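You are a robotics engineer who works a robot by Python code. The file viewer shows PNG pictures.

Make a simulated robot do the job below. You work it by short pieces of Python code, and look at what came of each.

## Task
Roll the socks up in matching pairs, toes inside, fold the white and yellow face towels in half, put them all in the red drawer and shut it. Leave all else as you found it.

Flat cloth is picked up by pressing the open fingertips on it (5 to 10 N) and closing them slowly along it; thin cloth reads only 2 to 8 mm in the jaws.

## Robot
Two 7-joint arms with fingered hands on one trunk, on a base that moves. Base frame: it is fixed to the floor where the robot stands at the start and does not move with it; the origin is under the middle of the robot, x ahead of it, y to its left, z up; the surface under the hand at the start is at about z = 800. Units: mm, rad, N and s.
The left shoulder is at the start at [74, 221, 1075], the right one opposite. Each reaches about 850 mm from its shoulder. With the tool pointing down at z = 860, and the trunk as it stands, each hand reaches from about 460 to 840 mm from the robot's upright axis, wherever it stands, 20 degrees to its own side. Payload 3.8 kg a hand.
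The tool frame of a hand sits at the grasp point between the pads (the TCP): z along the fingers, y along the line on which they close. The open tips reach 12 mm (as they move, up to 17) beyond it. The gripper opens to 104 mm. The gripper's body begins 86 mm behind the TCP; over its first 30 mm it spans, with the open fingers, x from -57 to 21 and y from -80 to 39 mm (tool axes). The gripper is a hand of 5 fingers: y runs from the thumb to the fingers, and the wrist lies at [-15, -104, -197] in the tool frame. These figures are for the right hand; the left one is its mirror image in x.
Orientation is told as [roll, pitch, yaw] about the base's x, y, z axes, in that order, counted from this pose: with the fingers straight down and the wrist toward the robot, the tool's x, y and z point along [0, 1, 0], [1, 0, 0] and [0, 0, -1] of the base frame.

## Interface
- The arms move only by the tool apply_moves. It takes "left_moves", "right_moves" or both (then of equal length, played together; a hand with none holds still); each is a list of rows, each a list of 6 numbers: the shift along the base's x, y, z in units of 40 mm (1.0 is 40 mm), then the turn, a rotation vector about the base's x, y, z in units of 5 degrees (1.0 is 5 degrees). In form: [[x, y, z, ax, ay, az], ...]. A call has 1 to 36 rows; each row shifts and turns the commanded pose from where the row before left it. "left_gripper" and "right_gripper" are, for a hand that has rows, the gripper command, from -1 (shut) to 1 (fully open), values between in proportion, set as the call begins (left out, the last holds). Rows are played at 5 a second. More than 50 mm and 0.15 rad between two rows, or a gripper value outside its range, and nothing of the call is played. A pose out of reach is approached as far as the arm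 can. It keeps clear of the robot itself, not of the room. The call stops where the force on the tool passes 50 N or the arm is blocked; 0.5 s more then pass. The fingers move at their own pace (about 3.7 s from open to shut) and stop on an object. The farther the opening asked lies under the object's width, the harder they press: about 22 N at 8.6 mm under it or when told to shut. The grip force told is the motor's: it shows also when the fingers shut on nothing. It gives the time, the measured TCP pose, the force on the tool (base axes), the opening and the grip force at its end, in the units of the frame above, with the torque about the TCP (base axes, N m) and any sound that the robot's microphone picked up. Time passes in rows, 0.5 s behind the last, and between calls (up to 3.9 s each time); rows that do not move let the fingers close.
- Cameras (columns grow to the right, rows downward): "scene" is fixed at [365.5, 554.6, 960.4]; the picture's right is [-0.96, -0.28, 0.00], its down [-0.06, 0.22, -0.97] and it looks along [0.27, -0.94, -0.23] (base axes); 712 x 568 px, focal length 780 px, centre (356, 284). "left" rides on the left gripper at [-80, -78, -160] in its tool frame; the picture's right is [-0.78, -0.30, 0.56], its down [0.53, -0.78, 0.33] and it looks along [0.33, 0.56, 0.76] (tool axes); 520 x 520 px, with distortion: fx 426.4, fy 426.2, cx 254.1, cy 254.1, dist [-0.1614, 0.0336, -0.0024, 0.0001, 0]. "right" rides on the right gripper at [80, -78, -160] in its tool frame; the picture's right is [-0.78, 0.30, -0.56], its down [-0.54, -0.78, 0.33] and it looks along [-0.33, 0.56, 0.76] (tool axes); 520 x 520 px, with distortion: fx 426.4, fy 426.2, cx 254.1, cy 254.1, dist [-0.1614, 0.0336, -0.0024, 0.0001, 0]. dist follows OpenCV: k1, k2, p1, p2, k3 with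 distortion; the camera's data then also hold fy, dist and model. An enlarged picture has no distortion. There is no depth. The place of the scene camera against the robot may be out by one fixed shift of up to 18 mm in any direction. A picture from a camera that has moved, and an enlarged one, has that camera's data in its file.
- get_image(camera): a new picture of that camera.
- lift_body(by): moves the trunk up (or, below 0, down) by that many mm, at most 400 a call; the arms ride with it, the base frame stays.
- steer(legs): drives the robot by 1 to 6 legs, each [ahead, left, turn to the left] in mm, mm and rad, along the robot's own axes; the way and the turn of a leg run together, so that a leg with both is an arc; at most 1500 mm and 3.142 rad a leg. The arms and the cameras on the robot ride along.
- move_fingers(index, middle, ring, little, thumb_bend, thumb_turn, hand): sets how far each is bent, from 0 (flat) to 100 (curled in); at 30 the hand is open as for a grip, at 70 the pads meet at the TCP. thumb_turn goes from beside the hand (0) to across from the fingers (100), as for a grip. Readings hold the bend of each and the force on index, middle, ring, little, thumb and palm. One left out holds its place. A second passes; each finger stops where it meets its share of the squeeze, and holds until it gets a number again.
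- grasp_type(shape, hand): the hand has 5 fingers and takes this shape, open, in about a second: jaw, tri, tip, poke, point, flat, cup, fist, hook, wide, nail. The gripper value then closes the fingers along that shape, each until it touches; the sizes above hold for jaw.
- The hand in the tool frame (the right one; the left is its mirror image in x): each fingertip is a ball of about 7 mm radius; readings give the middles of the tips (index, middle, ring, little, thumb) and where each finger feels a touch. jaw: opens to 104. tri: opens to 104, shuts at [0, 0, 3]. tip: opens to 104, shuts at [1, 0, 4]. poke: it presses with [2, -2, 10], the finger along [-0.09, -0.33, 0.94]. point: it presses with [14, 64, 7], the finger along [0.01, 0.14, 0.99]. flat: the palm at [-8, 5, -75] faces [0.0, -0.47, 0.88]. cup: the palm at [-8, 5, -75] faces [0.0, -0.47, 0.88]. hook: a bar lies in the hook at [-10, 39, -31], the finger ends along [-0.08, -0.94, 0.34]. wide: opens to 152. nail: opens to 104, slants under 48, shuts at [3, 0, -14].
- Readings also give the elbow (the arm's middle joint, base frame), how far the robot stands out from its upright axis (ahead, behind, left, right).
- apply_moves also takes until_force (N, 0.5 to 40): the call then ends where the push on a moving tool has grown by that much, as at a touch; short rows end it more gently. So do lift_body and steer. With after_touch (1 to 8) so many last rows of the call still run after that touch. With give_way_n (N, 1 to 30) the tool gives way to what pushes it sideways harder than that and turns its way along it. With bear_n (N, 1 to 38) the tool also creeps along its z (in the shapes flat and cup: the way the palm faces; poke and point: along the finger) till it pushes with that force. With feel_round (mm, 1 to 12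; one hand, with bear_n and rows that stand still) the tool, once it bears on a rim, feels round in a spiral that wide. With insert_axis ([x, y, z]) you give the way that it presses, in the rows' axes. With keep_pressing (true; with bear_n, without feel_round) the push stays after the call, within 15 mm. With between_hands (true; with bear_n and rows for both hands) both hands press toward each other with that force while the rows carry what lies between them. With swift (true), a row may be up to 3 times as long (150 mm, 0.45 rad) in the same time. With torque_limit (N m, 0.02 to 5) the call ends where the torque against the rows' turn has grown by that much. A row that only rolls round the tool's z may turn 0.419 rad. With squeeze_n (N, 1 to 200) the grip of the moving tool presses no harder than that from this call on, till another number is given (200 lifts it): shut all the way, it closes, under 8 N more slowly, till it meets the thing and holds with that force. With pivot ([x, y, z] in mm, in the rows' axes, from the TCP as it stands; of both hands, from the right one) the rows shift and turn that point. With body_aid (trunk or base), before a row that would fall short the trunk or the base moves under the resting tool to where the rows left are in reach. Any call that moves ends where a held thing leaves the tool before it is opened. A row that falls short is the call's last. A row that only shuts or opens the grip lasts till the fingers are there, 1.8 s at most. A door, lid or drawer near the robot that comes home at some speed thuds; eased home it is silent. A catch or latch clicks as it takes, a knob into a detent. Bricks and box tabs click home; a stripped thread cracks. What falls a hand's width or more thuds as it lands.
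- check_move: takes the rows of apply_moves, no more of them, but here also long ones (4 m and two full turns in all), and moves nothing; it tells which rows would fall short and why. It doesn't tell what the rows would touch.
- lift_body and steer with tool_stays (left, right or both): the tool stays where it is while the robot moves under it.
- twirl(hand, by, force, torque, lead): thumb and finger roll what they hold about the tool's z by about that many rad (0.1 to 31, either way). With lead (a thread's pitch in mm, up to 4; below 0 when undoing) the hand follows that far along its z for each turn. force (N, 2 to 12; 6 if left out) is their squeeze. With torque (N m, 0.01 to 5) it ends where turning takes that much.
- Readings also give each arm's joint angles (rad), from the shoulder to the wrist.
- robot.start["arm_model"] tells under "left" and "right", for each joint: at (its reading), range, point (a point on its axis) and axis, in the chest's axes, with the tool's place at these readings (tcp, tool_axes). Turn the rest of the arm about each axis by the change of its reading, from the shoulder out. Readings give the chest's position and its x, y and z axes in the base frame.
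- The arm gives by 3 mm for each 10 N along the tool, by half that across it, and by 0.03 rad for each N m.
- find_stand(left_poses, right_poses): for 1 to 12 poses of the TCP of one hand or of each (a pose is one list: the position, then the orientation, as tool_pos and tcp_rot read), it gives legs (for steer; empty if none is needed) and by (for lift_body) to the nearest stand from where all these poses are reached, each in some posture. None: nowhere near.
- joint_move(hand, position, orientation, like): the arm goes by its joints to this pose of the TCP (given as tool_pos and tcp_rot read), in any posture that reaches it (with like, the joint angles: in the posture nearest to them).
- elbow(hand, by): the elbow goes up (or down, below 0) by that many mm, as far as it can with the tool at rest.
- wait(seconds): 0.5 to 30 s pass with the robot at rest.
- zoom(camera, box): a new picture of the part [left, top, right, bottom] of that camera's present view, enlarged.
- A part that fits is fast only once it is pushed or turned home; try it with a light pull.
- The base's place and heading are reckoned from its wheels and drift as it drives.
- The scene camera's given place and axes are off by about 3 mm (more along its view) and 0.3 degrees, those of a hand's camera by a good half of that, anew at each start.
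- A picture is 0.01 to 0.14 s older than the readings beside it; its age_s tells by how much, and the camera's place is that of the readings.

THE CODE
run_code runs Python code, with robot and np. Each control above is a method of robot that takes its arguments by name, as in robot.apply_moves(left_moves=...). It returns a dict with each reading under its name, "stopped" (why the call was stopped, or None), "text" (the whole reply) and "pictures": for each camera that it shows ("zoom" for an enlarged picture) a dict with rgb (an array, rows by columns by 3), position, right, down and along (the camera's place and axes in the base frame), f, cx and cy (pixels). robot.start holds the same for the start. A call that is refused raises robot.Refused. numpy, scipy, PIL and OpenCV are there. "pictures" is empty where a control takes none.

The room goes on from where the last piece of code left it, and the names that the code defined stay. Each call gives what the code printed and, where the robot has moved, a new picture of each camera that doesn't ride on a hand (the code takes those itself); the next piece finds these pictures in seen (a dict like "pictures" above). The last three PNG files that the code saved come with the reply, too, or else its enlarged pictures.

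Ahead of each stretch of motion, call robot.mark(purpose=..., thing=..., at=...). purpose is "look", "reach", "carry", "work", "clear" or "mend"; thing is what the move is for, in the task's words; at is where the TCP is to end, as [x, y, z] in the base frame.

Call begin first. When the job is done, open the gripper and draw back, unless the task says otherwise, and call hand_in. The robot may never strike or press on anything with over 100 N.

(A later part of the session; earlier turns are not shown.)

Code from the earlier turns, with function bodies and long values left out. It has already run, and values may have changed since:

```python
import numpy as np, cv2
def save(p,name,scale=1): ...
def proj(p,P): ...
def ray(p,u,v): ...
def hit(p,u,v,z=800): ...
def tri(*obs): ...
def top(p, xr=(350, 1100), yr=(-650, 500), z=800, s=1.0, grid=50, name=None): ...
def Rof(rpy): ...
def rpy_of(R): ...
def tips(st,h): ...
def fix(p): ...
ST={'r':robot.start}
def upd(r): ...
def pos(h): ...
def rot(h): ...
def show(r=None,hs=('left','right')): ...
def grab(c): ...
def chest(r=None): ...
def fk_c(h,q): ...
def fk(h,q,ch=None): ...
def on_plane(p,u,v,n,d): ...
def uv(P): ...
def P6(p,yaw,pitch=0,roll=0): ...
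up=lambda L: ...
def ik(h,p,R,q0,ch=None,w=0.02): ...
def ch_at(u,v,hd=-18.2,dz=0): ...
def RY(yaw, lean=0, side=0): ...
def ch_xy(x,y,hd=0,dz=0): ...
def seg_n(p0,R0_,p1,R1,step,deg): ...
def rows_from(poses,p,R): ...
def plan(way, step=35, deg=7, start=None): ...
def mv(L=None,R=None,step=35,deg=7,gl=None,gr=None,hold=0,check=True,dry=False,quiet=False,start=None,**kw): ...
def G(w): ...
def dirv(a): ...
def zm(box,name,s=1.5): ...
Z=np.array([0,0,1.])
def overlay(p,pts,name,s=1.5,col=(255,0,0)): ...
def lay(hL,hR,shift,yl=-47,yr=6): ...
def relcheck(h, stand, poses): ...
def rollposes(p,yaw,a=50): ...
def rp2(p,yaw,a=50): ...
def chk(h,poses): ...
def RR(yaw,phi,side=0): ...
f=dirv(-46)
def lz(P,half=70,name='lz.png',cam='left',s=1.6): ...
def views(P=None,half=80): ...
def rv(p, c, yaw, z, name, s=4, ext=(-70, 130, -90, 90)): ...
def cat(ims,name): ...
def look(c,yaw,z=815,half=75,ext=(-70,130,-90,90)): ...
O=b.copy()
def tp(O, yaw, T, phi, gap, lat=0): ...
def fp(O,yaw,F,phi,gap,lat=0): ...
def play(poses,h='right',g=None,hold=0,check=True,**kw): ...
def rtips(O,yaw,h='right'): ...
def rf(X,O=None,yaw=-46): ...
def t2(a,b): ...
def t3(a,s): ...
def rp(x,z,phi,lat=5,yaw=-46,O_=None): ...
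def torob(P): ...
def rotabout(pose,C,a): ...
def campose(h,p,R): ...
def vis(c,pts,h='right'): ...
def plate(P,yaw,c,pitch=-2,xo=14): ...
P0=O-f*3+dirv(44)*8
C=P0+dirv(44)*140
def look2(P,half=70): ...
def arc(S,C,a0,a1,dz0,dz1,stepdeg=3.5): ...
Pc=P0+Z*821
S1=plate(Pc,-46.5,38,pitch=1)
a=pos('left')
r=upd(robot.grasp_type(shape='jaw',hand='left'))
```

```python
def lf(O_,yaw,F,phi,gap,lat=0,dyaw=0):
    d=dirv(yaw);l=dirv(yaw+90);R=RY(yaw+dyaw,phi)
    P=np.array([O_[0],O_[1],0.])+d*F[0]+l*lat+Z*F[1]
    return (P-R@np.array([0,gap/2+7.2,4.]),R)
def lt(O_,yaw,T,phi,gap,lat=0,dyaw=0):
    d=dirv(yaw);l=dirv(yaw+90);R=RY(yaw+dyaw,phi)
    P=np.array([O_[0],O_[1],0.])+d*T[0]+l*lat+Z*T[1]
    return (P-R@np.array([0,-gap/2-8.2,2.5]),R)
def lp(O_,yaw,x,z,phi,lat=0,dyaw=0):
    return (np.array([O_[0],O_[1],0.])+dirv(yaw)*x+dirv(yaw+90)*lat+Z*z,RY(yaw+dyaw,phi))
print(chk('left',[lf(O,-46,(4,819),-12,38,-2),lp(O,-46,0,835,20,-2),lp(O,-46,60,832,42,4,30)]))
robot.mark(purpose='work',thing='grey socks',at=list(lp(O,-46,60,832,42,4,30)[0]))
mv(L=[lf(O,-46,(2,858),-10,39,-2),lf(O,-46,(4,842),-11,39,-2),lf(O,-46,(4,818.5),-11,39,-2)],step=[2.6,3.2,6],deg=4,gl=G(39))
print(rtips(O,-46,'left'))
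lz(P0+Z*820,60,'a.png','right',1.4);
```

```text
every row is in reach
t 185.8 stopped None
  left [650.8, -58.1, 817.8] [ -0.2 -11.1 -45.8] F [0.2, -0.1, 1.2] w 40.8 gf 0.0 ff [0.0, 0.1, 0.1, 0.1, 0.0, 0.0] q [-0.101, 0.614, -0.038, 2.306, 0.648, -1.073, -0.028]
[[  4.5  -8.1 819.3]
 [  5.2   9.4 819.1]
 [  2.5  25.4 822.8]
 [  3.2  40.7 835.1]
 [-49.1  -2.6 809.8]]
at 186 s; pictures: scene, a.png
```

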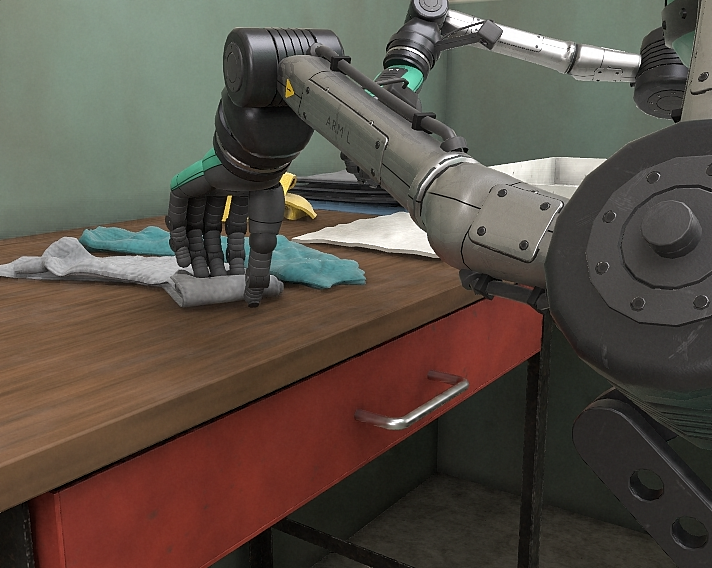

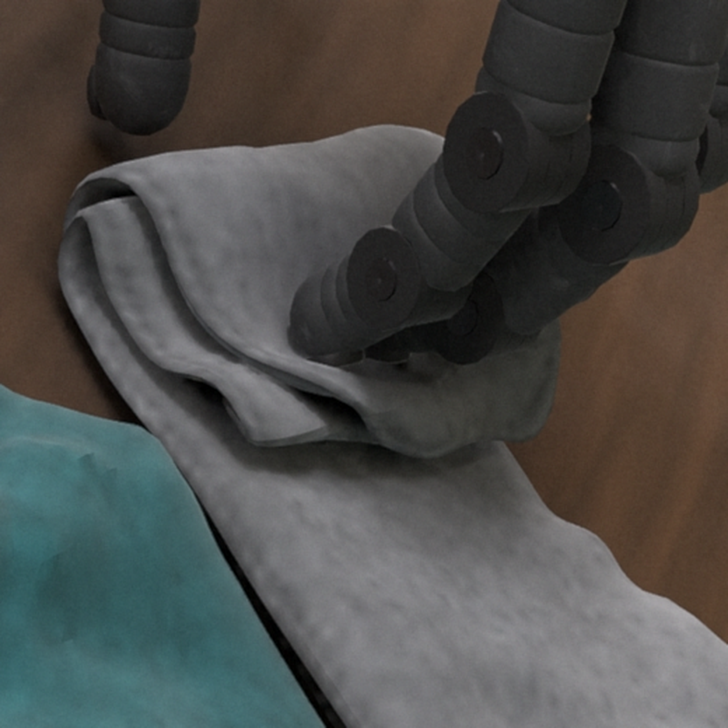

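```python
B=[((4,817.5),-12,35.2),((4,817),-13,29.6),((4,817),-13,24),((4,817),-8,18.4),((4,818),0,12.8),((4.5,820),8,7.2),((6,824),16,1.6),((8,828),20,0)]
play([lf(O,-46,F,ph,g,-2) for F,ph,g in B],h='left',g=0,hold=1,squeeze_n=10)
print(rtips(O,-46,'left'))
a_,b_,s_=look2(P0+f*10+Z*820,60)
```

```text
t 188.1 stopped None
  left [667.4, -76.6, 834.4] [  0.   20.  -45.9] F [0.1, 0.2, -0.3] w 0.0 gf 10.3 ff [0.0, 0.0, 0.1, 0.0, 0.1, 0.1] q [0.552, 0.529, -0.394, 1.97, 0.682, -1.777, 0.119]
[[  5.9  -9.  828. ]
 [  6.1   9.4 827.8]
 [  1.9  24.4 833.5]
 [  7.7  39.2 844.8]
 [-10.   -2.9 833.7]]
at 188 s; pictures: scene, l.png, z.png
```

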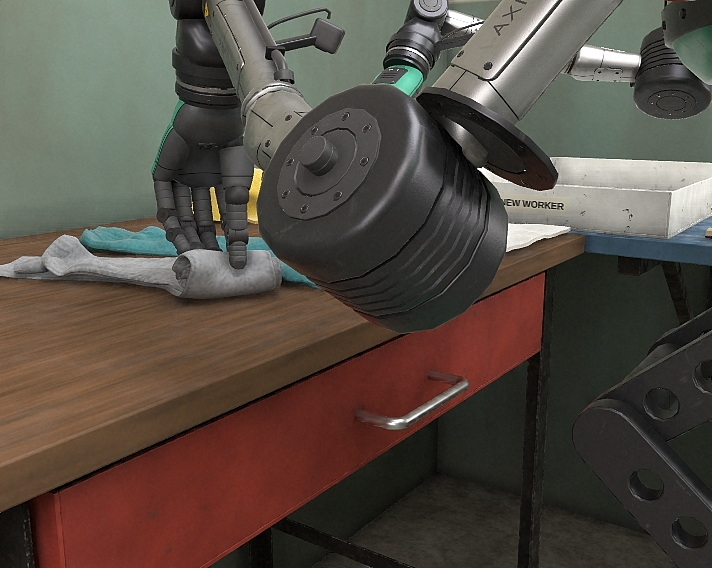

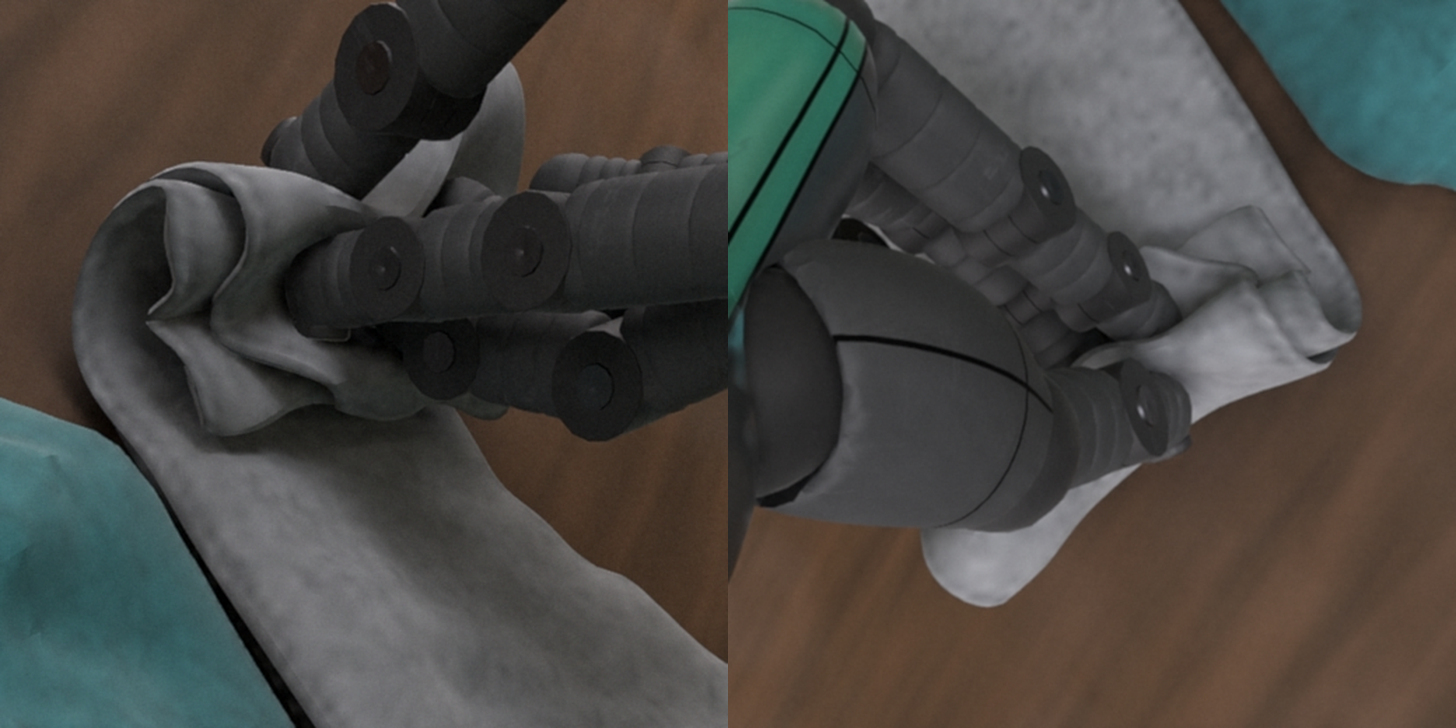

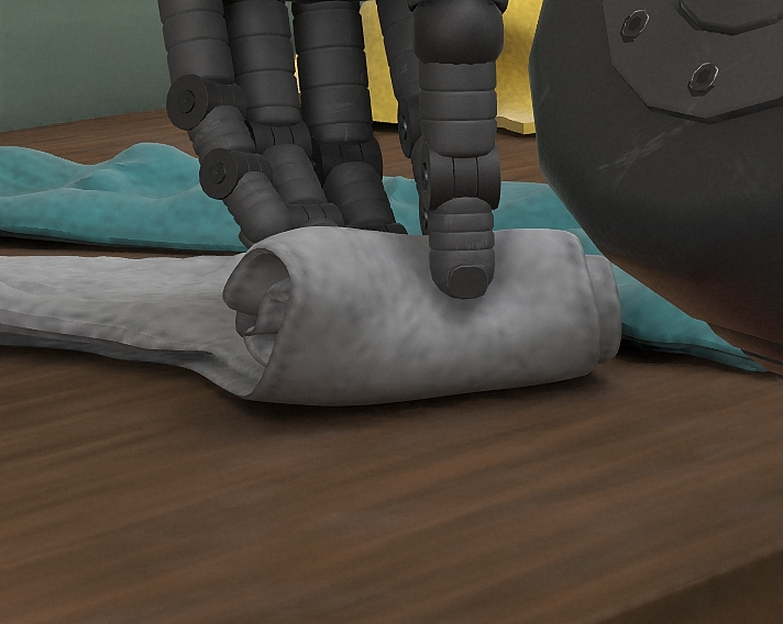

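```python
print(ST['r']['left_elbow'])
r=upd(robot.elbow(hand='left',by=90));print(r['left_elbow'],r['left_joint angles'])
mv(L=[lp(O,-46,10,845,26,-1,4),lp(O,-46,28,849,33,0,12),lp(O,-46,48,843,40,2,22),lp(O,-46,62,831,43,5,28)],step=6,deg=4,hold=1)
print(ST['r']['left_elbow'],rtips(O,-46,'left'))
a_,b_,s_=look2(P0+f*45+Z*820,65)
```

```text
[463.9, 184.1, 917.0]
[509.9, 247.0, 1008.9] [0.894, 0.887, -0.873, 1.969, 1.011, -1.477, 0.382]
t 192.9 stopped None
  left [715.3, -114.8, 831.3] [  0.2  42.8 -18.2] F [0.0, 0.2, 0.0] w 0.0 gf 10.1 ff [0.0, 0.0, 0.0, 0.1, 0.0, 0.2] q [1.136, 0.482, -0.93, 1.306, 1.042, -1.815, 0.621]
[558.9, 128.0, 1011.1] [[ 6.660e+01 -6.000e-01  8.244e+02]
 [ 5.770e+01  1.580e+01  8.236e+02]
 [ 4.990e+01  2.900e+01  8.306e+02]
 [ 5.170e+01  4.670e+01  8.388e+02]
 [ 5.320e+01  1.100e+00  8.351e+02]]
at 194 s; pictures: scene, l.png, z.png
```

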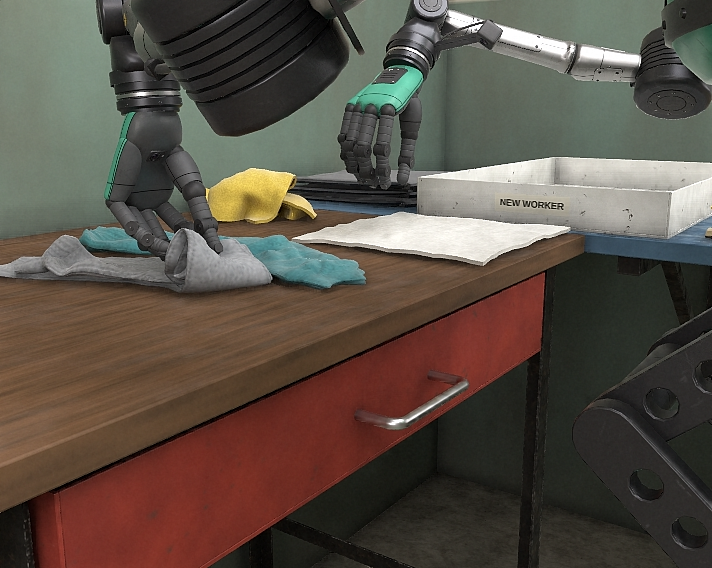

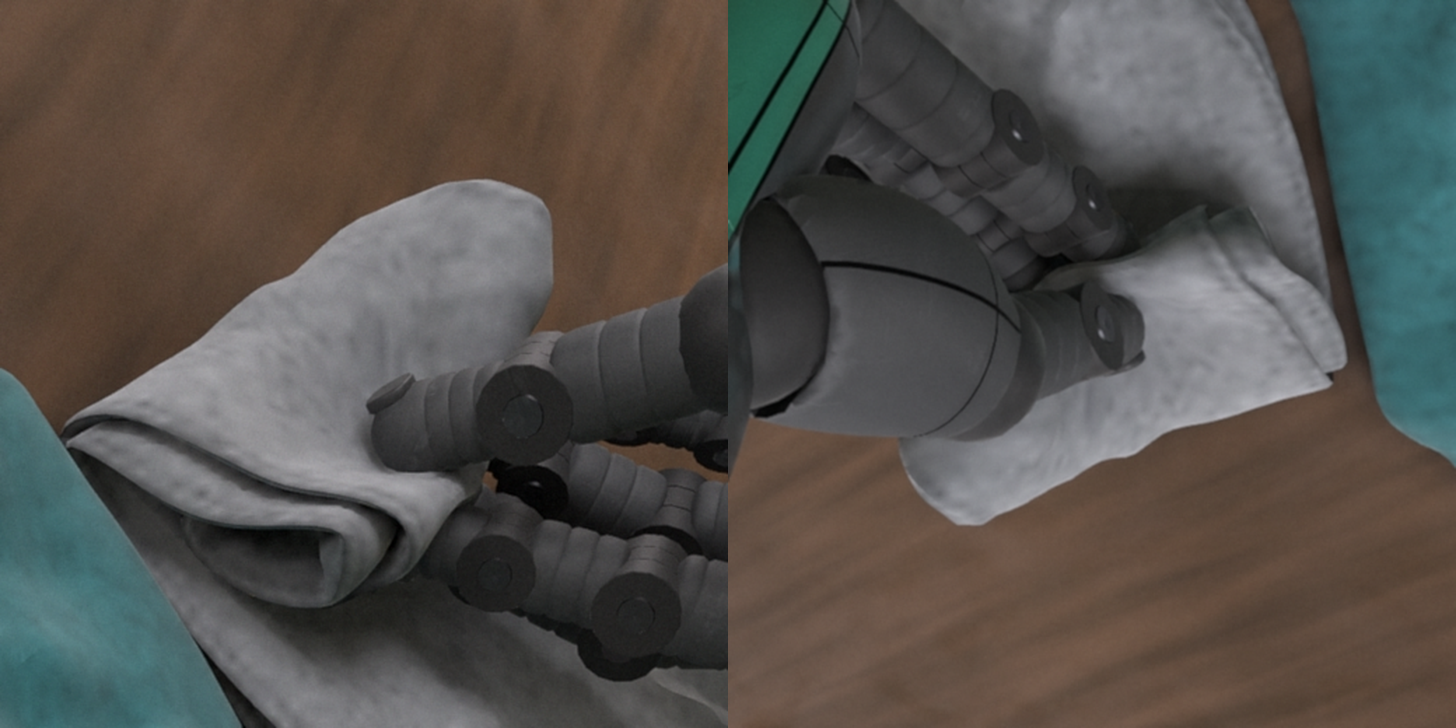

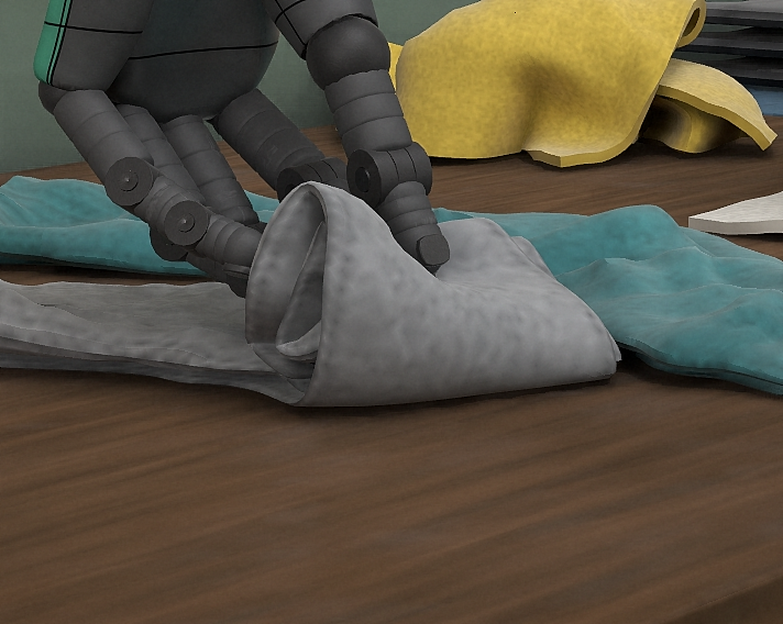

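```python
O2=pos('left')*[1,1,0];y2=-16
mv(L=[lp(O2,y2,20,830,43,2)],step=5,quiet=True)
ps=[lt(O2,y2,T,ph,g,2) for T,ph,g in [((15,835),40,5.6),((18,834.5),34,11),((20,834),28,17),((22,834),22,22),((23,834),15,28),((23,842),8,34),((18,858),2,39),((5,872),-4,42),((-20,876),-8,42),((-45,876),-10,42)]]
play(ps,h='left',g=42,hold=1)
a_,b_,s_=look2(O2+Z*820,65)
cat([rv(grab('left'),O2,y2,822,None,3.5,(-80,130,-90,90)),rv(grab('scene'),O2,y2,803,None,3.5,(-80,130,-90,90))],'r.png')
```

```text
t 199.1 stopped None
  left [700.0, -108.1, 883.7] [ -0.4 -10.2 -15.9] F [-0.1, 0.0, -0.3] w 42.7 gf 0.0 ff [0.1, 0.1, 0.1, 0.0, 0.0, 0.0] q [0.85, 0.949, -0.942, 2.255, 0.384, -1.4, 1.148]
at 199 s; pictures: scene, l.png, z.png, r.png
```

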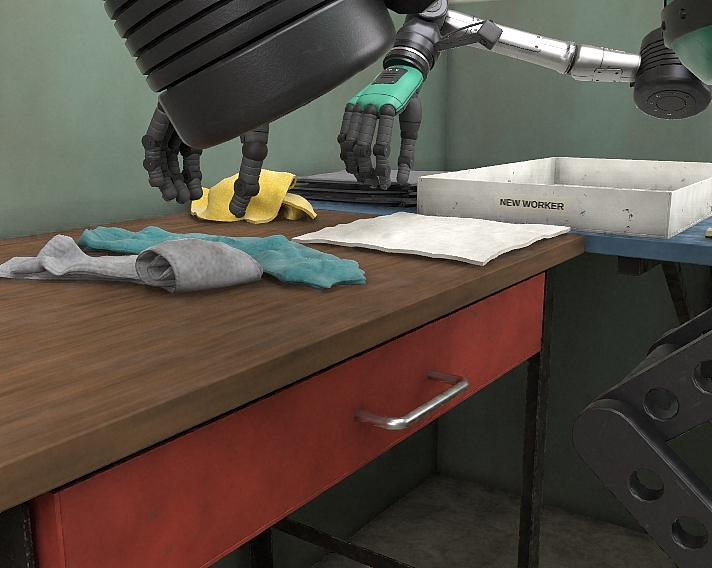

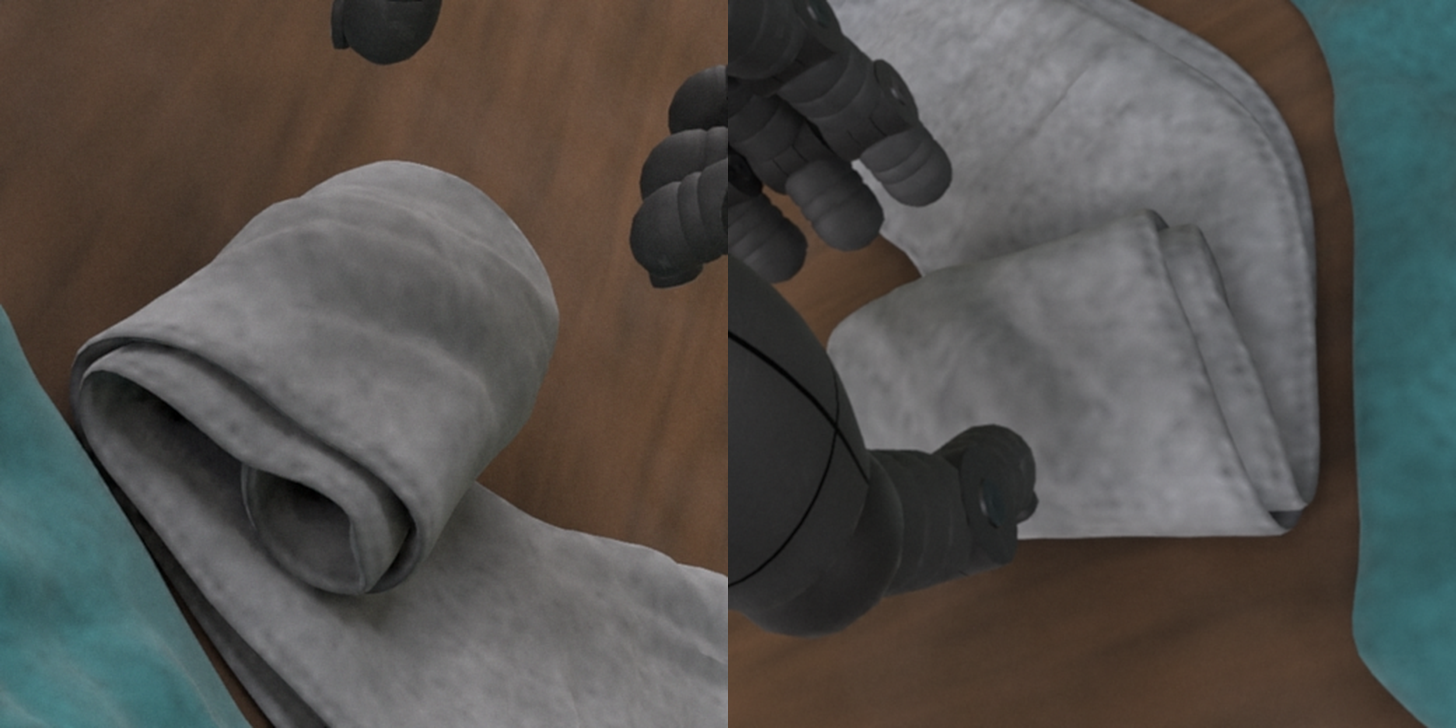

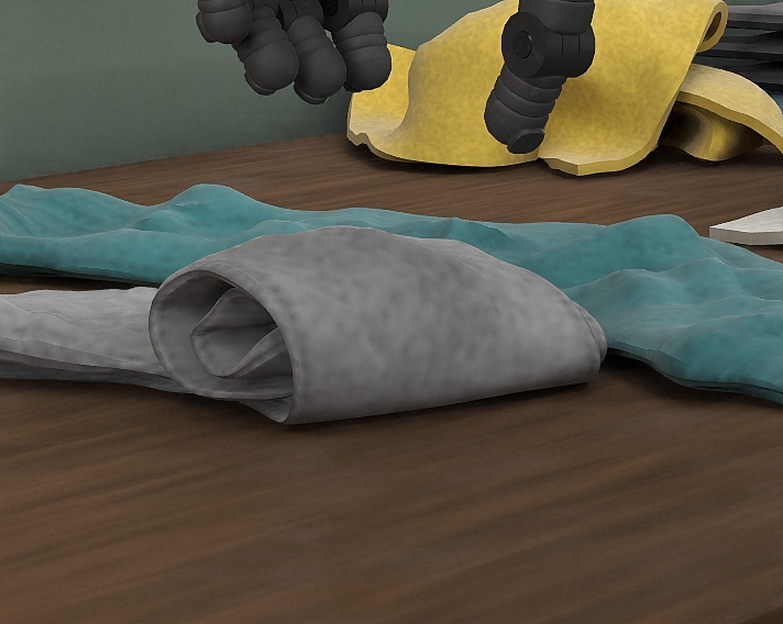

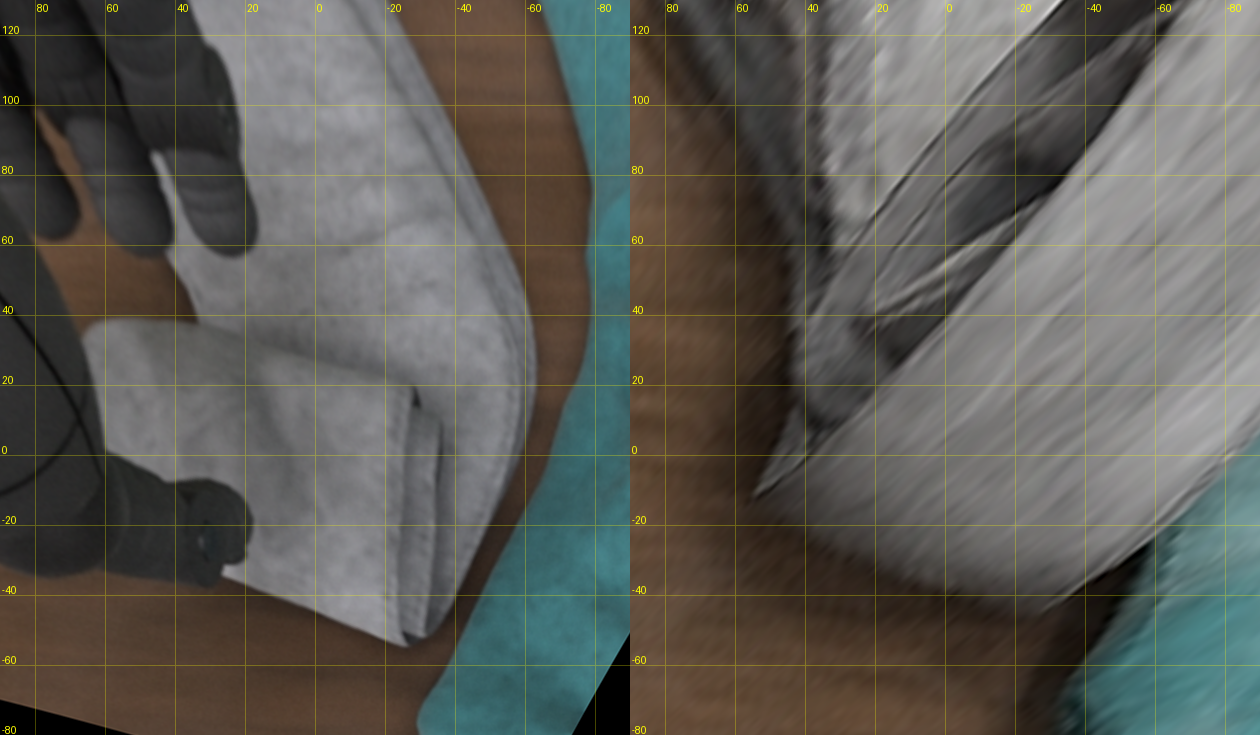

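```python
def bite(O_,yaw,xf,zf,gap,lat=-2,zt=807.8,ztop=850,sq=10,rise=11):
    # fingers pin at (xf,zf); thumb on the table behind; then sweep
    ph=-np.degrees(np.arcsin((zf-zt+1.5)/(gap+15.4)))
    mv(L=[lf(O_,yaw,(xf-1,ztop),ph,gap,lat),lf(O_,yaw,(xf,zf),ph,gap,lat)],step=[10,6],deg=5,gl=G(gap))
    print(rtips(O_,yaw,'left')[[0,1,4]])
    n=int(np.ceil(gap/5.6));ps=[];zf0=rtips(O_,yaw,'left')[:2,2].mean()-0.5
    for k in range(1,n+2):
        g=max(0,gap-5.6*k);u=k/n
        if g>gap-17: p=-np.degrees(np.arcsin(min(0.6,(zf0-zt+1.0)/(g+15.4))));F=(xf,zf0);pl_=p;k0=k
        else:
            w=(k-k0)/(n+1-k0);p=min(pl_+8.2*(k-k0),20);F=(xf+4*w**2,zf0+rise*w**2)
        ps.append(lf(O_,yaw,F,p,g,lat))
    play(ps,h='left',g=0,hold=1,squeeze_n=sq)
    print(rtips(O_,yaw,'left')[[0,1,4]])
O3=np.array([715,-101,0.])
bite(O3,-34,7,819.5,41,lat=-3,ztop=856)
a_,b_,s_=look2(O3+Z*822,65)
```

```text
t 201.6 stopped None
  left [695.8, -91.1, 818.0] [  0.4 -13.4 -33.8] F [0.1, -0.2, 1.1] w 42.1 gf 0.0 ff [0.1, 0.0, 0.0, 0.1, 0.1, 0.0] q [0.677, 1.134, -0.974, 2.201, 0.339, -0.881, 0.976]
[[  6.8  -9.4 820.3]
 [  6.2   7.6 820.1]
 [-48.9  -2.7 809. ]]
t 203.9 stopped None
  left [717.5, -107.8, 836.2] [ -0.4  19.9 -34.3] F [0.1, 0.1, -0.4] w 0.0 gf 9.9 ff [0.0, 0.0, 0.0, 0.0, 0.0, 0.1] q [1.096, 0.775, -1.035, 1.744, 1.009, -1.449, 0.55]
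[[  8.4 -10.8 831.2]
 [  8.4   7.2 829.9]
 [ -9.9  -3.5 838.3]]
at 204 s; pictures: scene, l.png, z.png
```

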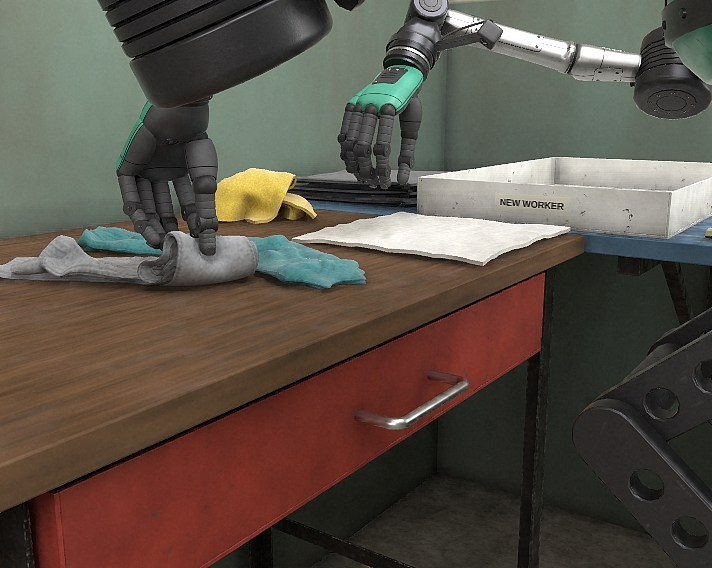

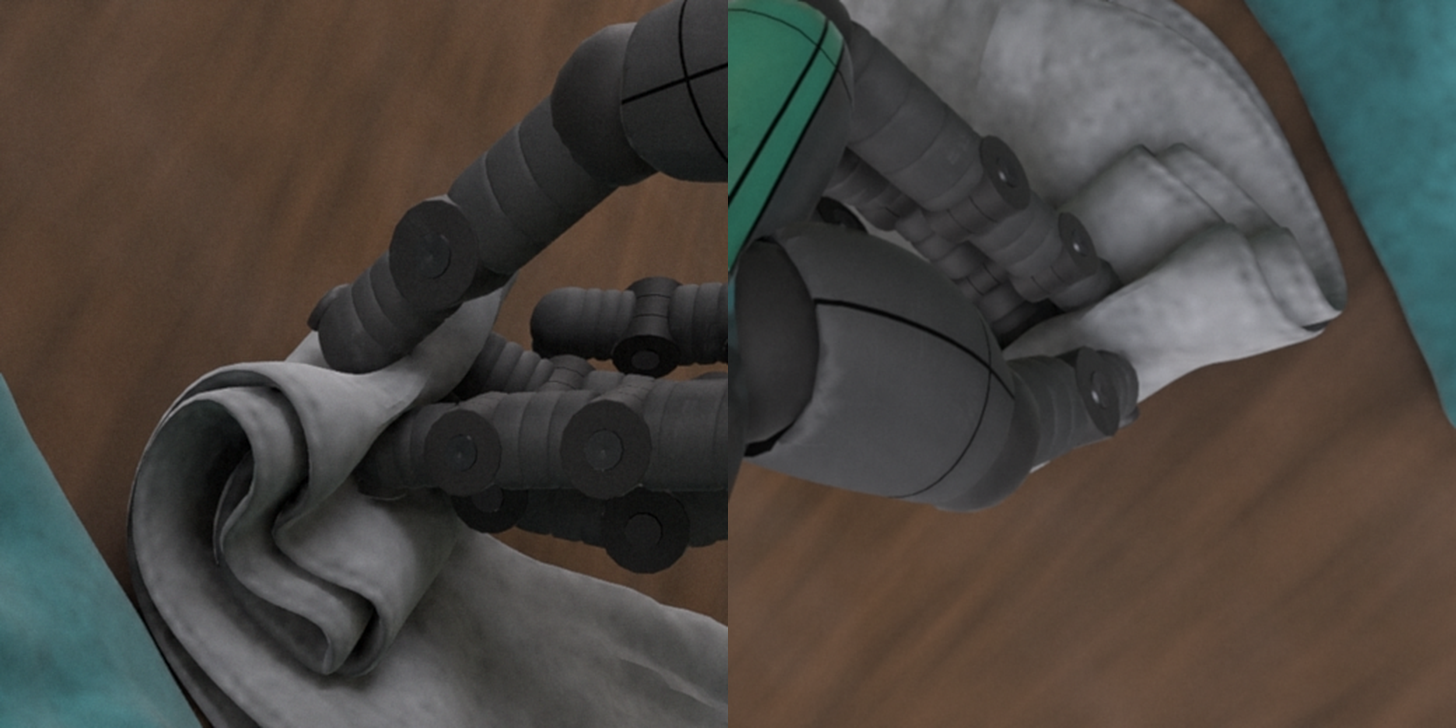

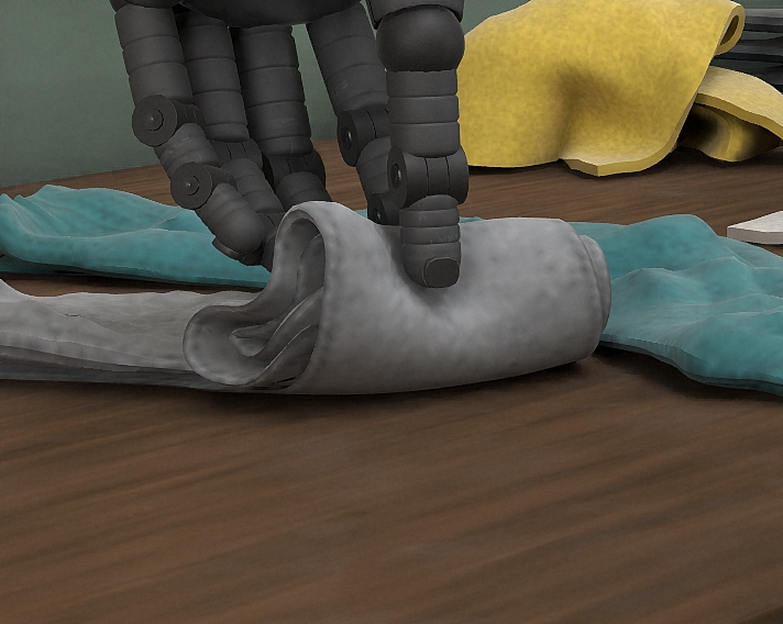

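```python
a=pos('left')
mv(L=[(a+dirv(155)*62,RY(-32,18))],step=10,hold=1)
a_,b_,s_=look2(pos('left')+dirv(-20)*25-Z*14,75)
top(grab('right'),xr=(600,960),yr=(-260,40),z=808,s=2.2,grid=20,name='a.png');
```

```text
t 206.1 stopped None
  left [662.1, -81.4, 836.2] [ -0.1  18.1 -32.2] F [0.2, 0.1, 0.0] w 0.0 gf 10.0 ff [0.0, 0.1, 0.0, 0.0, 0.0, 0.0] q [0.986, 0.946, -1.009, 2.035, 0.969, -1.438, 0.71]
at 206 s; pictures: scene, l.png, z.png, a.png
```

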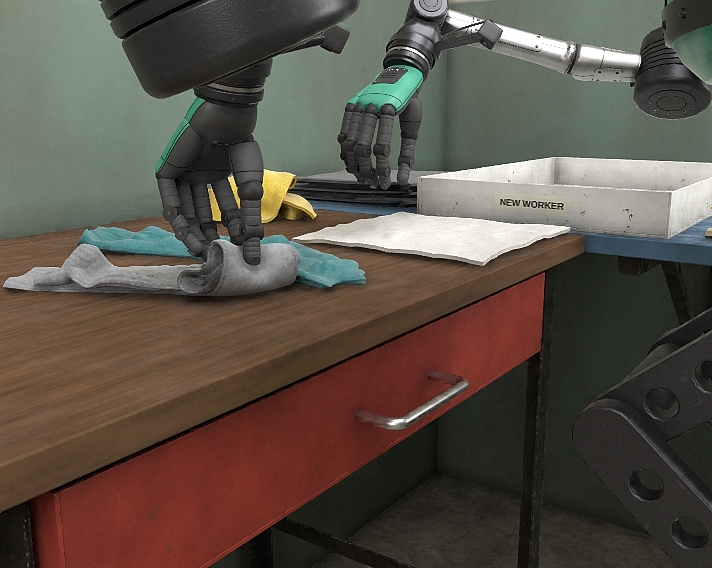

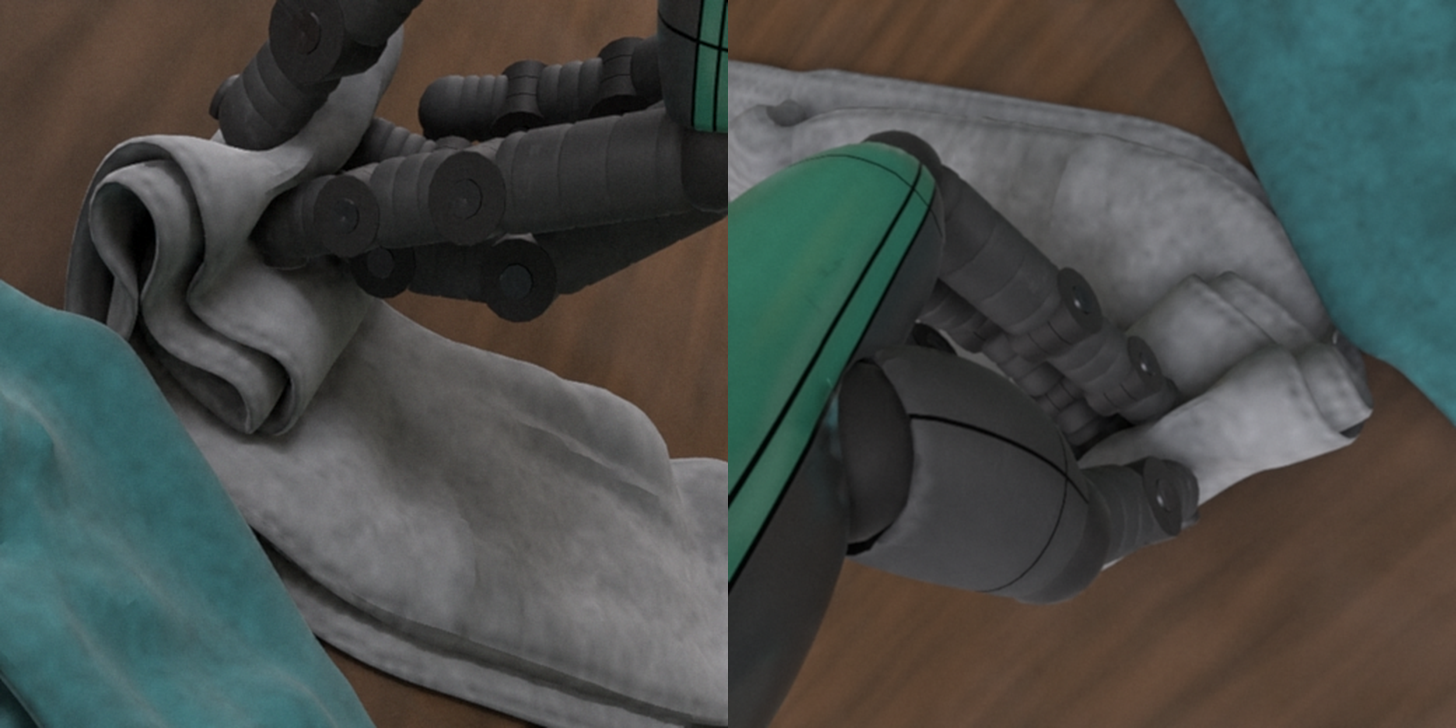

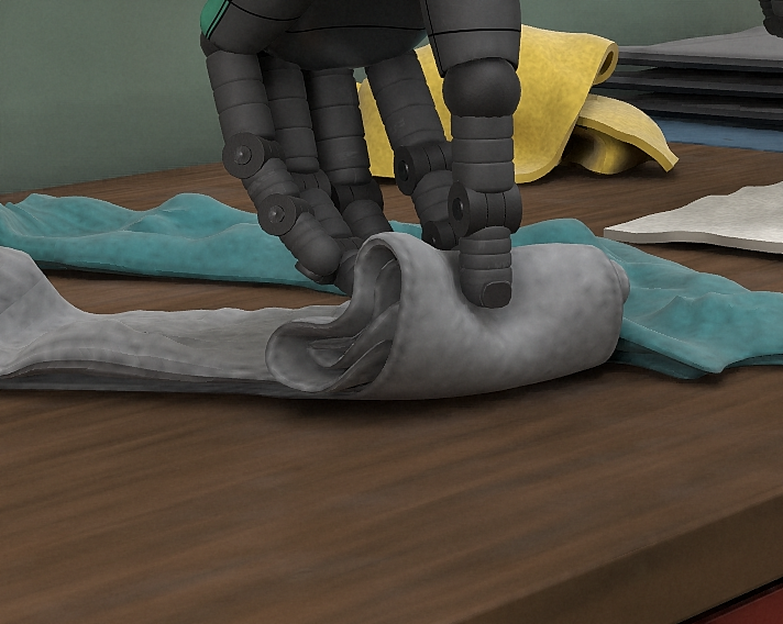

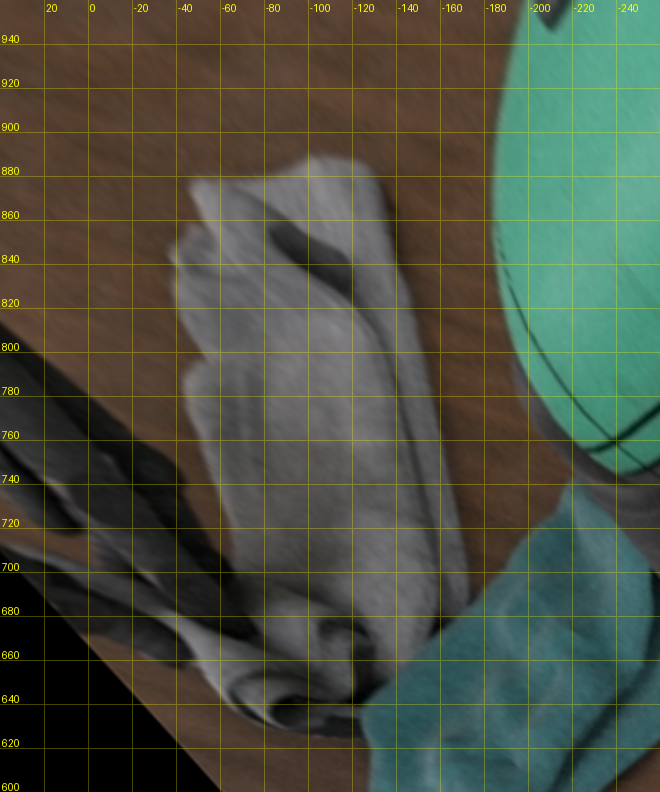

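```python
show()
import inspect
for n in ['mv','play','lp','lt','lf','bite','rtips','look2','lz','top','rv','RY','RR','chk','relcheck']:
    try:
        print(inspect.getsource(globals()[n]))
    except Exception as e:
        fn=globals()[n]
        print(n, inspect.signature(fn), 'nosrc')
look2(np.array([720,-105,815.]),130)
```

```text
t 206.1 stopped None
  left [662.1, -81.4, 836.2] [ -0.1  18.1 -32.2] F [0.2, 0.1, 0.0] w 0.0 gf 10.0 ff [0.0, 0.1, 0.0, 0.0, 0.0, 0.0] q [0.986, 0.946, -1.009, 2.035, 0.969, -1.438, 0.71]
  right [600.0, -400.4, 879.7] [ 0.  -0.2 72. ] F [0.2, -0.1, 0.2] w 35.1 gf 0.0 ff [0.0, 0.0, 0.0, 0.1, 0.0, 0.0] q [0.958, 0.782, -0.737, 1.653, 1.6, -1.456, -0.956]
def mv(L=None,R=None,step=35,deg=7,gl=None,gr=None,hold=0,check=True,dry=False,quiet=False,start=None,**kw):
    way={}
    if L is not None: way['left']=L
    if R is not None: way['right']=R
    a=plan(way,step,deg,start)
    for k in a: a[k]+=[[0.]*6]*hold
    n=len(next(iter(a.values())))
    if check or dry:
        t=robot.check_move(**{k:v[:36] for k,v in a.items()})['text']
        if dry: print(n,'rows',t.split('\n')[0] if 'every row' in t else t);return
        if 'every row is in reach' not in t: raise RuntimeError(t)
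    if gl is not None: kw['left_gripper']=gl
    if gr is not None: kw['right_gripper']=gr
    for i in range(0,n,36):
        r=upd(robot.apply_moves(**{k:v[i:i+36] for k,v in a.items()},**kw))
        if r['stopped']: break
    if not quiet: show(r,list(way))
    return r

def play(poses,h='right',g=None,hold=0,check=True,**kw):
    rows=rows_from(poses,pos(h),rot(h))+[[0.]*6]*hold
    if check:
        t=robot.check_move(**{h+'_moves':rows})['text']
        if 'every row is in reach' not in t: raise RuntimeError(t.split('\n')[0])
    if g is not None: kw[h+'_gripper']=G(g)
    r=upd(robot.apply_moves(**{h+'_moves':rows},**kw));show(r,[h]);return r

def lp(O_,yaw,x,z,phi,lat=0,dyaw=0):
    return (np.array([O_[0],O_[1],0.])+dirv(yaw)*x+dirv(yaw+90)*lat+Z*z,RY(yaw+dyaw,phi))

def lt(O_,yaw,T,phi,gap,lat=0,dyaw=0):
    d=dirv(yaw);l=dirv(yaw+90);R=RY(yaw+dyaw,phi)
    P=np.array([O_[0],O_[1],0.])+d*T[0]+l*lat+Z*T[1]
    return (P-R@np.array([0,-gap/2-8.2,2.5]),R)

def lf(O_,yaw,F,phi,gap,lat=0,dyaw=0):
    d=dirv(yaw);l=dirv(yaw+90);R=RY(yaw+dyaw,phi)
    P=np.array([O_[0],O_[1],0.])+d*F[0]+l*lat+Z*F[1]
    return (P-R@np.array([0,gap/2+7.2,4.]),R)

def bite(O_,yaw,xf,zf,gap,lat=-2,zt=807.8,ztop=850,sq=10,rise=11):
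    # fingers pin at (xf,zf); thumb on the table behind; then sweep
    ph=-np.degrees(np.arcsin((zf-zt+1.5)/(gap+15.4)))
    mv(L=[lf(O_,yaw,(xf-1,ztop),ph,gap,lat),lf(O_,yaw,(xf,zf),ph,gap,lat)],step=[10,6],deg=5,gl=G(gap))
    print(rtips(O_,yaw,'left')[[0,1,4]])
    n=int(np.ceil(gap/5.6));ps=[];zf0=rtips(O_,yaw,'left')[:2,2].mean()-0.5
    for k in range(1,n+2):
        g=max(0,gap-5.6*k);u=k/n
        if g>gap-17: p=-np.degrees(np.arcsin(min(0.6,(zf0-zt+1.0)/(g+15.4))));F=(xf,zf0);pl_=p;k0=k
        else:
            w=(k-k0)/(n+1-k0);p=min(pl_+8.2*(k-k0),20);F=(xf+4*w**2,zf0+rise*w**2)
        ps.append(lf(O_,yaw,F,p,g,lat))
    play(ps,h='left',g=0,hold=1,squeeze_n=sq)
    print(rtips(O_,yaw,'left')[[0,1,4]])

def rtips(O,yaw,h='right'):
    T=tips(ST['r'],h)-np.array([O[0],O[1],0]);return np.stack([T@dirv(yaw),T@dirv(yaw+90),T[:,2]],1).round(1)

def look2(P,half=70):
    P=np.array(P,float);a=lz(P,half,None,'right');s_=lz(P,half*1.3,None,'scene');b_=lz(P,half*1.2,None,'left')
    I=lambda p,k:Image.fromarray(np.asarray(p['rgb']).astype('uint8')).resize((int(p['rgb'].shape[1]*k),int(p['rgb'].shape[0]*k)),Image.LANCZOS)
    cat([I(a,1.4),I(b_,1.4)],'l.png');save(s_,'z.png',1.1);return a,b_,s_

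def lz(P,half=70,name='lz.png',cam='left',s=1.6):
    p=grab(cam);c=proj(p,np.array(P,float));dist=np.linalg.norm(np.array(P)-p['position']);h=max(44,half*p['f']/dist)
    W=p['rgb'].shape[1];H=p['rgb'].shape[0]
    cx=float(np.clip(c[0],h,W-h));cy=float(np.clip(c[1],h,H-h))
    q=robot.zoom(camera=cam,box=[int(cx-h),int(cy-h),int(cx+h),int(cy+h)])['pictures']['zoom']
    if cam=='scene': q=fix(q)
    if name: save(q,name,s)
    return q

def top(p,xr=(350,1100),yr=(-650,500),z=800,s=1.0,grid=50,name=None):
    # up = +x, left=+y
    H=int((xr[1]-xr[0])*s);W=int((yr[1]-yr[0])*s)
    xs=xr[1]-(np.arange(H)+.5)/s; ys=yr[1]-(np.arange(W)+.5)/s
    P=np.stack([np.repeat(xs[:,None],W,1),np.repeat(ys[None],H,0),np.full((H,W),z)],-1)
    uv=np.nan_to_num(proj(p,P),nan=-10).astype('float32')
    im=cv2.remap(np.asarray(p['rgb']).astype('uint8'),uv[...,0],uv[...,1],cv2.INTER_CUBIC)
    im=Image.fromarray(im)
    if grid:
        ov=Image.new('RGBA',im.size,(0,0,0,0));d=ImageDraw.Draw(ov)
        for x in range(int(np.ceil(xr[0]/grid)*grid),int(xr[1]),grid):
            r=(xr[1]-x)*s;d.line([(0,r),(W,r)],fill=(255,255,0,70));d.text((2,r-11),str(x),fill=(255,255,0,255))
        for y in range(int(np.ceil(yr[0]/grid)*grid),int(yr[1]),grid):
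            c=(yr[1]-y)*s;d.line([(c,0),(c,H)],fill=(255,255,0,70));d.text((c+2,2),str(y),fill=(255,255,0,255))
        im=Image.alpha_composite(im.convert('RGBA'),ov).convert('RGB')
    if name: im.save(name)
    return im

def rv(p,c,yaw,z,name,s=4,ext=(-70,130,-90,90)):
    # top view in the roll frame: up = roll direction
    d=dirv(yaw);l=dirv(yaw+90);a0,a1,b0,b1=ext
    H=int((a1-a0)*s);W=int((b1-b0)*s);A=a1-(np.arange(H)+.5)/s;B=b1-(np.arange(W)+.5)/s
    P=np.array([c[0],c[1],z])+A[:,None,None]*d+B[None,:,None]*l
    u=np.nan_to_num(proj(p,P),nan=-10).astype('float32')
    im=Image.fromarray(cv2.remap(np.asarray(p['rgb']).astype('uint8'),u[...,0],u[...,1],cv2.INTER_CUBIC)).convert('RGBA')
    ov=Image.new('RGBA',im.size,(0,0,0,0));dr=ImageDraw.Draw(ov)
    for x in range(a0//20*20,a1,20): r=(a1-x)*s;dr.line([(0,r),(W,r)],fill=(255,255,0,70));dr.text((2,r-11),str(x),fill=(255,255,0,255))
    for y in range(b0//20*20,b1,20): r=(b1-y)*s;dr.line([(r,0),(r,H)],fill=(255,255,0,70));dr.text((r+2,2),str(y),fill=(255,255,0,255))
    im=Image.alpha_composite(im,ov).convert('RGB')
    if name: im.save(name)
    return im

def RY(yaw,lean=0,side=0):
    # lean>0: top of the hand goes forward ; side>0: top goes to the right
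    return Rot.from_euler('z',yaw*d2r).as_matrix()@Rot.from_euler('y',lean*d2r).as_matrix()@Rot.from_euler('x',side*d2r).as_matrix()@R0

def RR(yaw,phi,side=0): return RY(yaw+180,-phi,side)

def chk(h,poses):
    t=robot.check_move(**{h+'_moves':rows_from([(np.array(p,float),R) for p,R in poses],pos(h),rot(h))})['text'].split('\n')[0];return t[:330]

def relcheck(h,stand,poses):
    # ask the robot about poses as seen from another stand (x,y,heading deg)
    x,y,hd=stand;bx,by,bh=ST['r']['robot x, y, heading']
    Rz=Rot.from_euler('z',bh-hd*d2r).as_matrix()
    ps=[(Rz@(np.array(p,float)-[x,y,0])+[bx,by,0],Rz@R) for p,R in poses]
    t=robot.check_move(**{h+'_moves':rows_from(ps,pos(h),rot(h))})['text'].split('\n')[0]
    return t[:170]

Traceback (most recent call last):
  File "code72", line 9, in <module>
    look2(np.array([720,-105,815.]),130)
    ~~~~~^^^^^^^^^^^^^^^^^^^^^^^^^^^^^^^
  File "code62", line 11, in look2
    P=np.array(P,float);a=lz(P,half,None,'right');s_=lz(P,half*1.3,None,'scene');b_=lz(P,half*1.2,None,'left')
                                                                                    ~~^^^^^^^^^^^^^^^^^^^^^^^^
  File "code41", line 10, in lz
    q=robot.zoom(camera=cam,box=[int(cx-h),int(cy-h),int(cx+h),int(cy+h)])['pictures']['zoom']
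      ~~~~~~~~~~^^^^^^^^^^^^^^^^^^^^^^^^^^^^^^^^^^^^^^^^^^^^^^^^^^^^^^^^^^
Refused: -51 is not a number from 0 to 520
at 206 s; pictures: 536_zoom.png, 538_zoom.png
```

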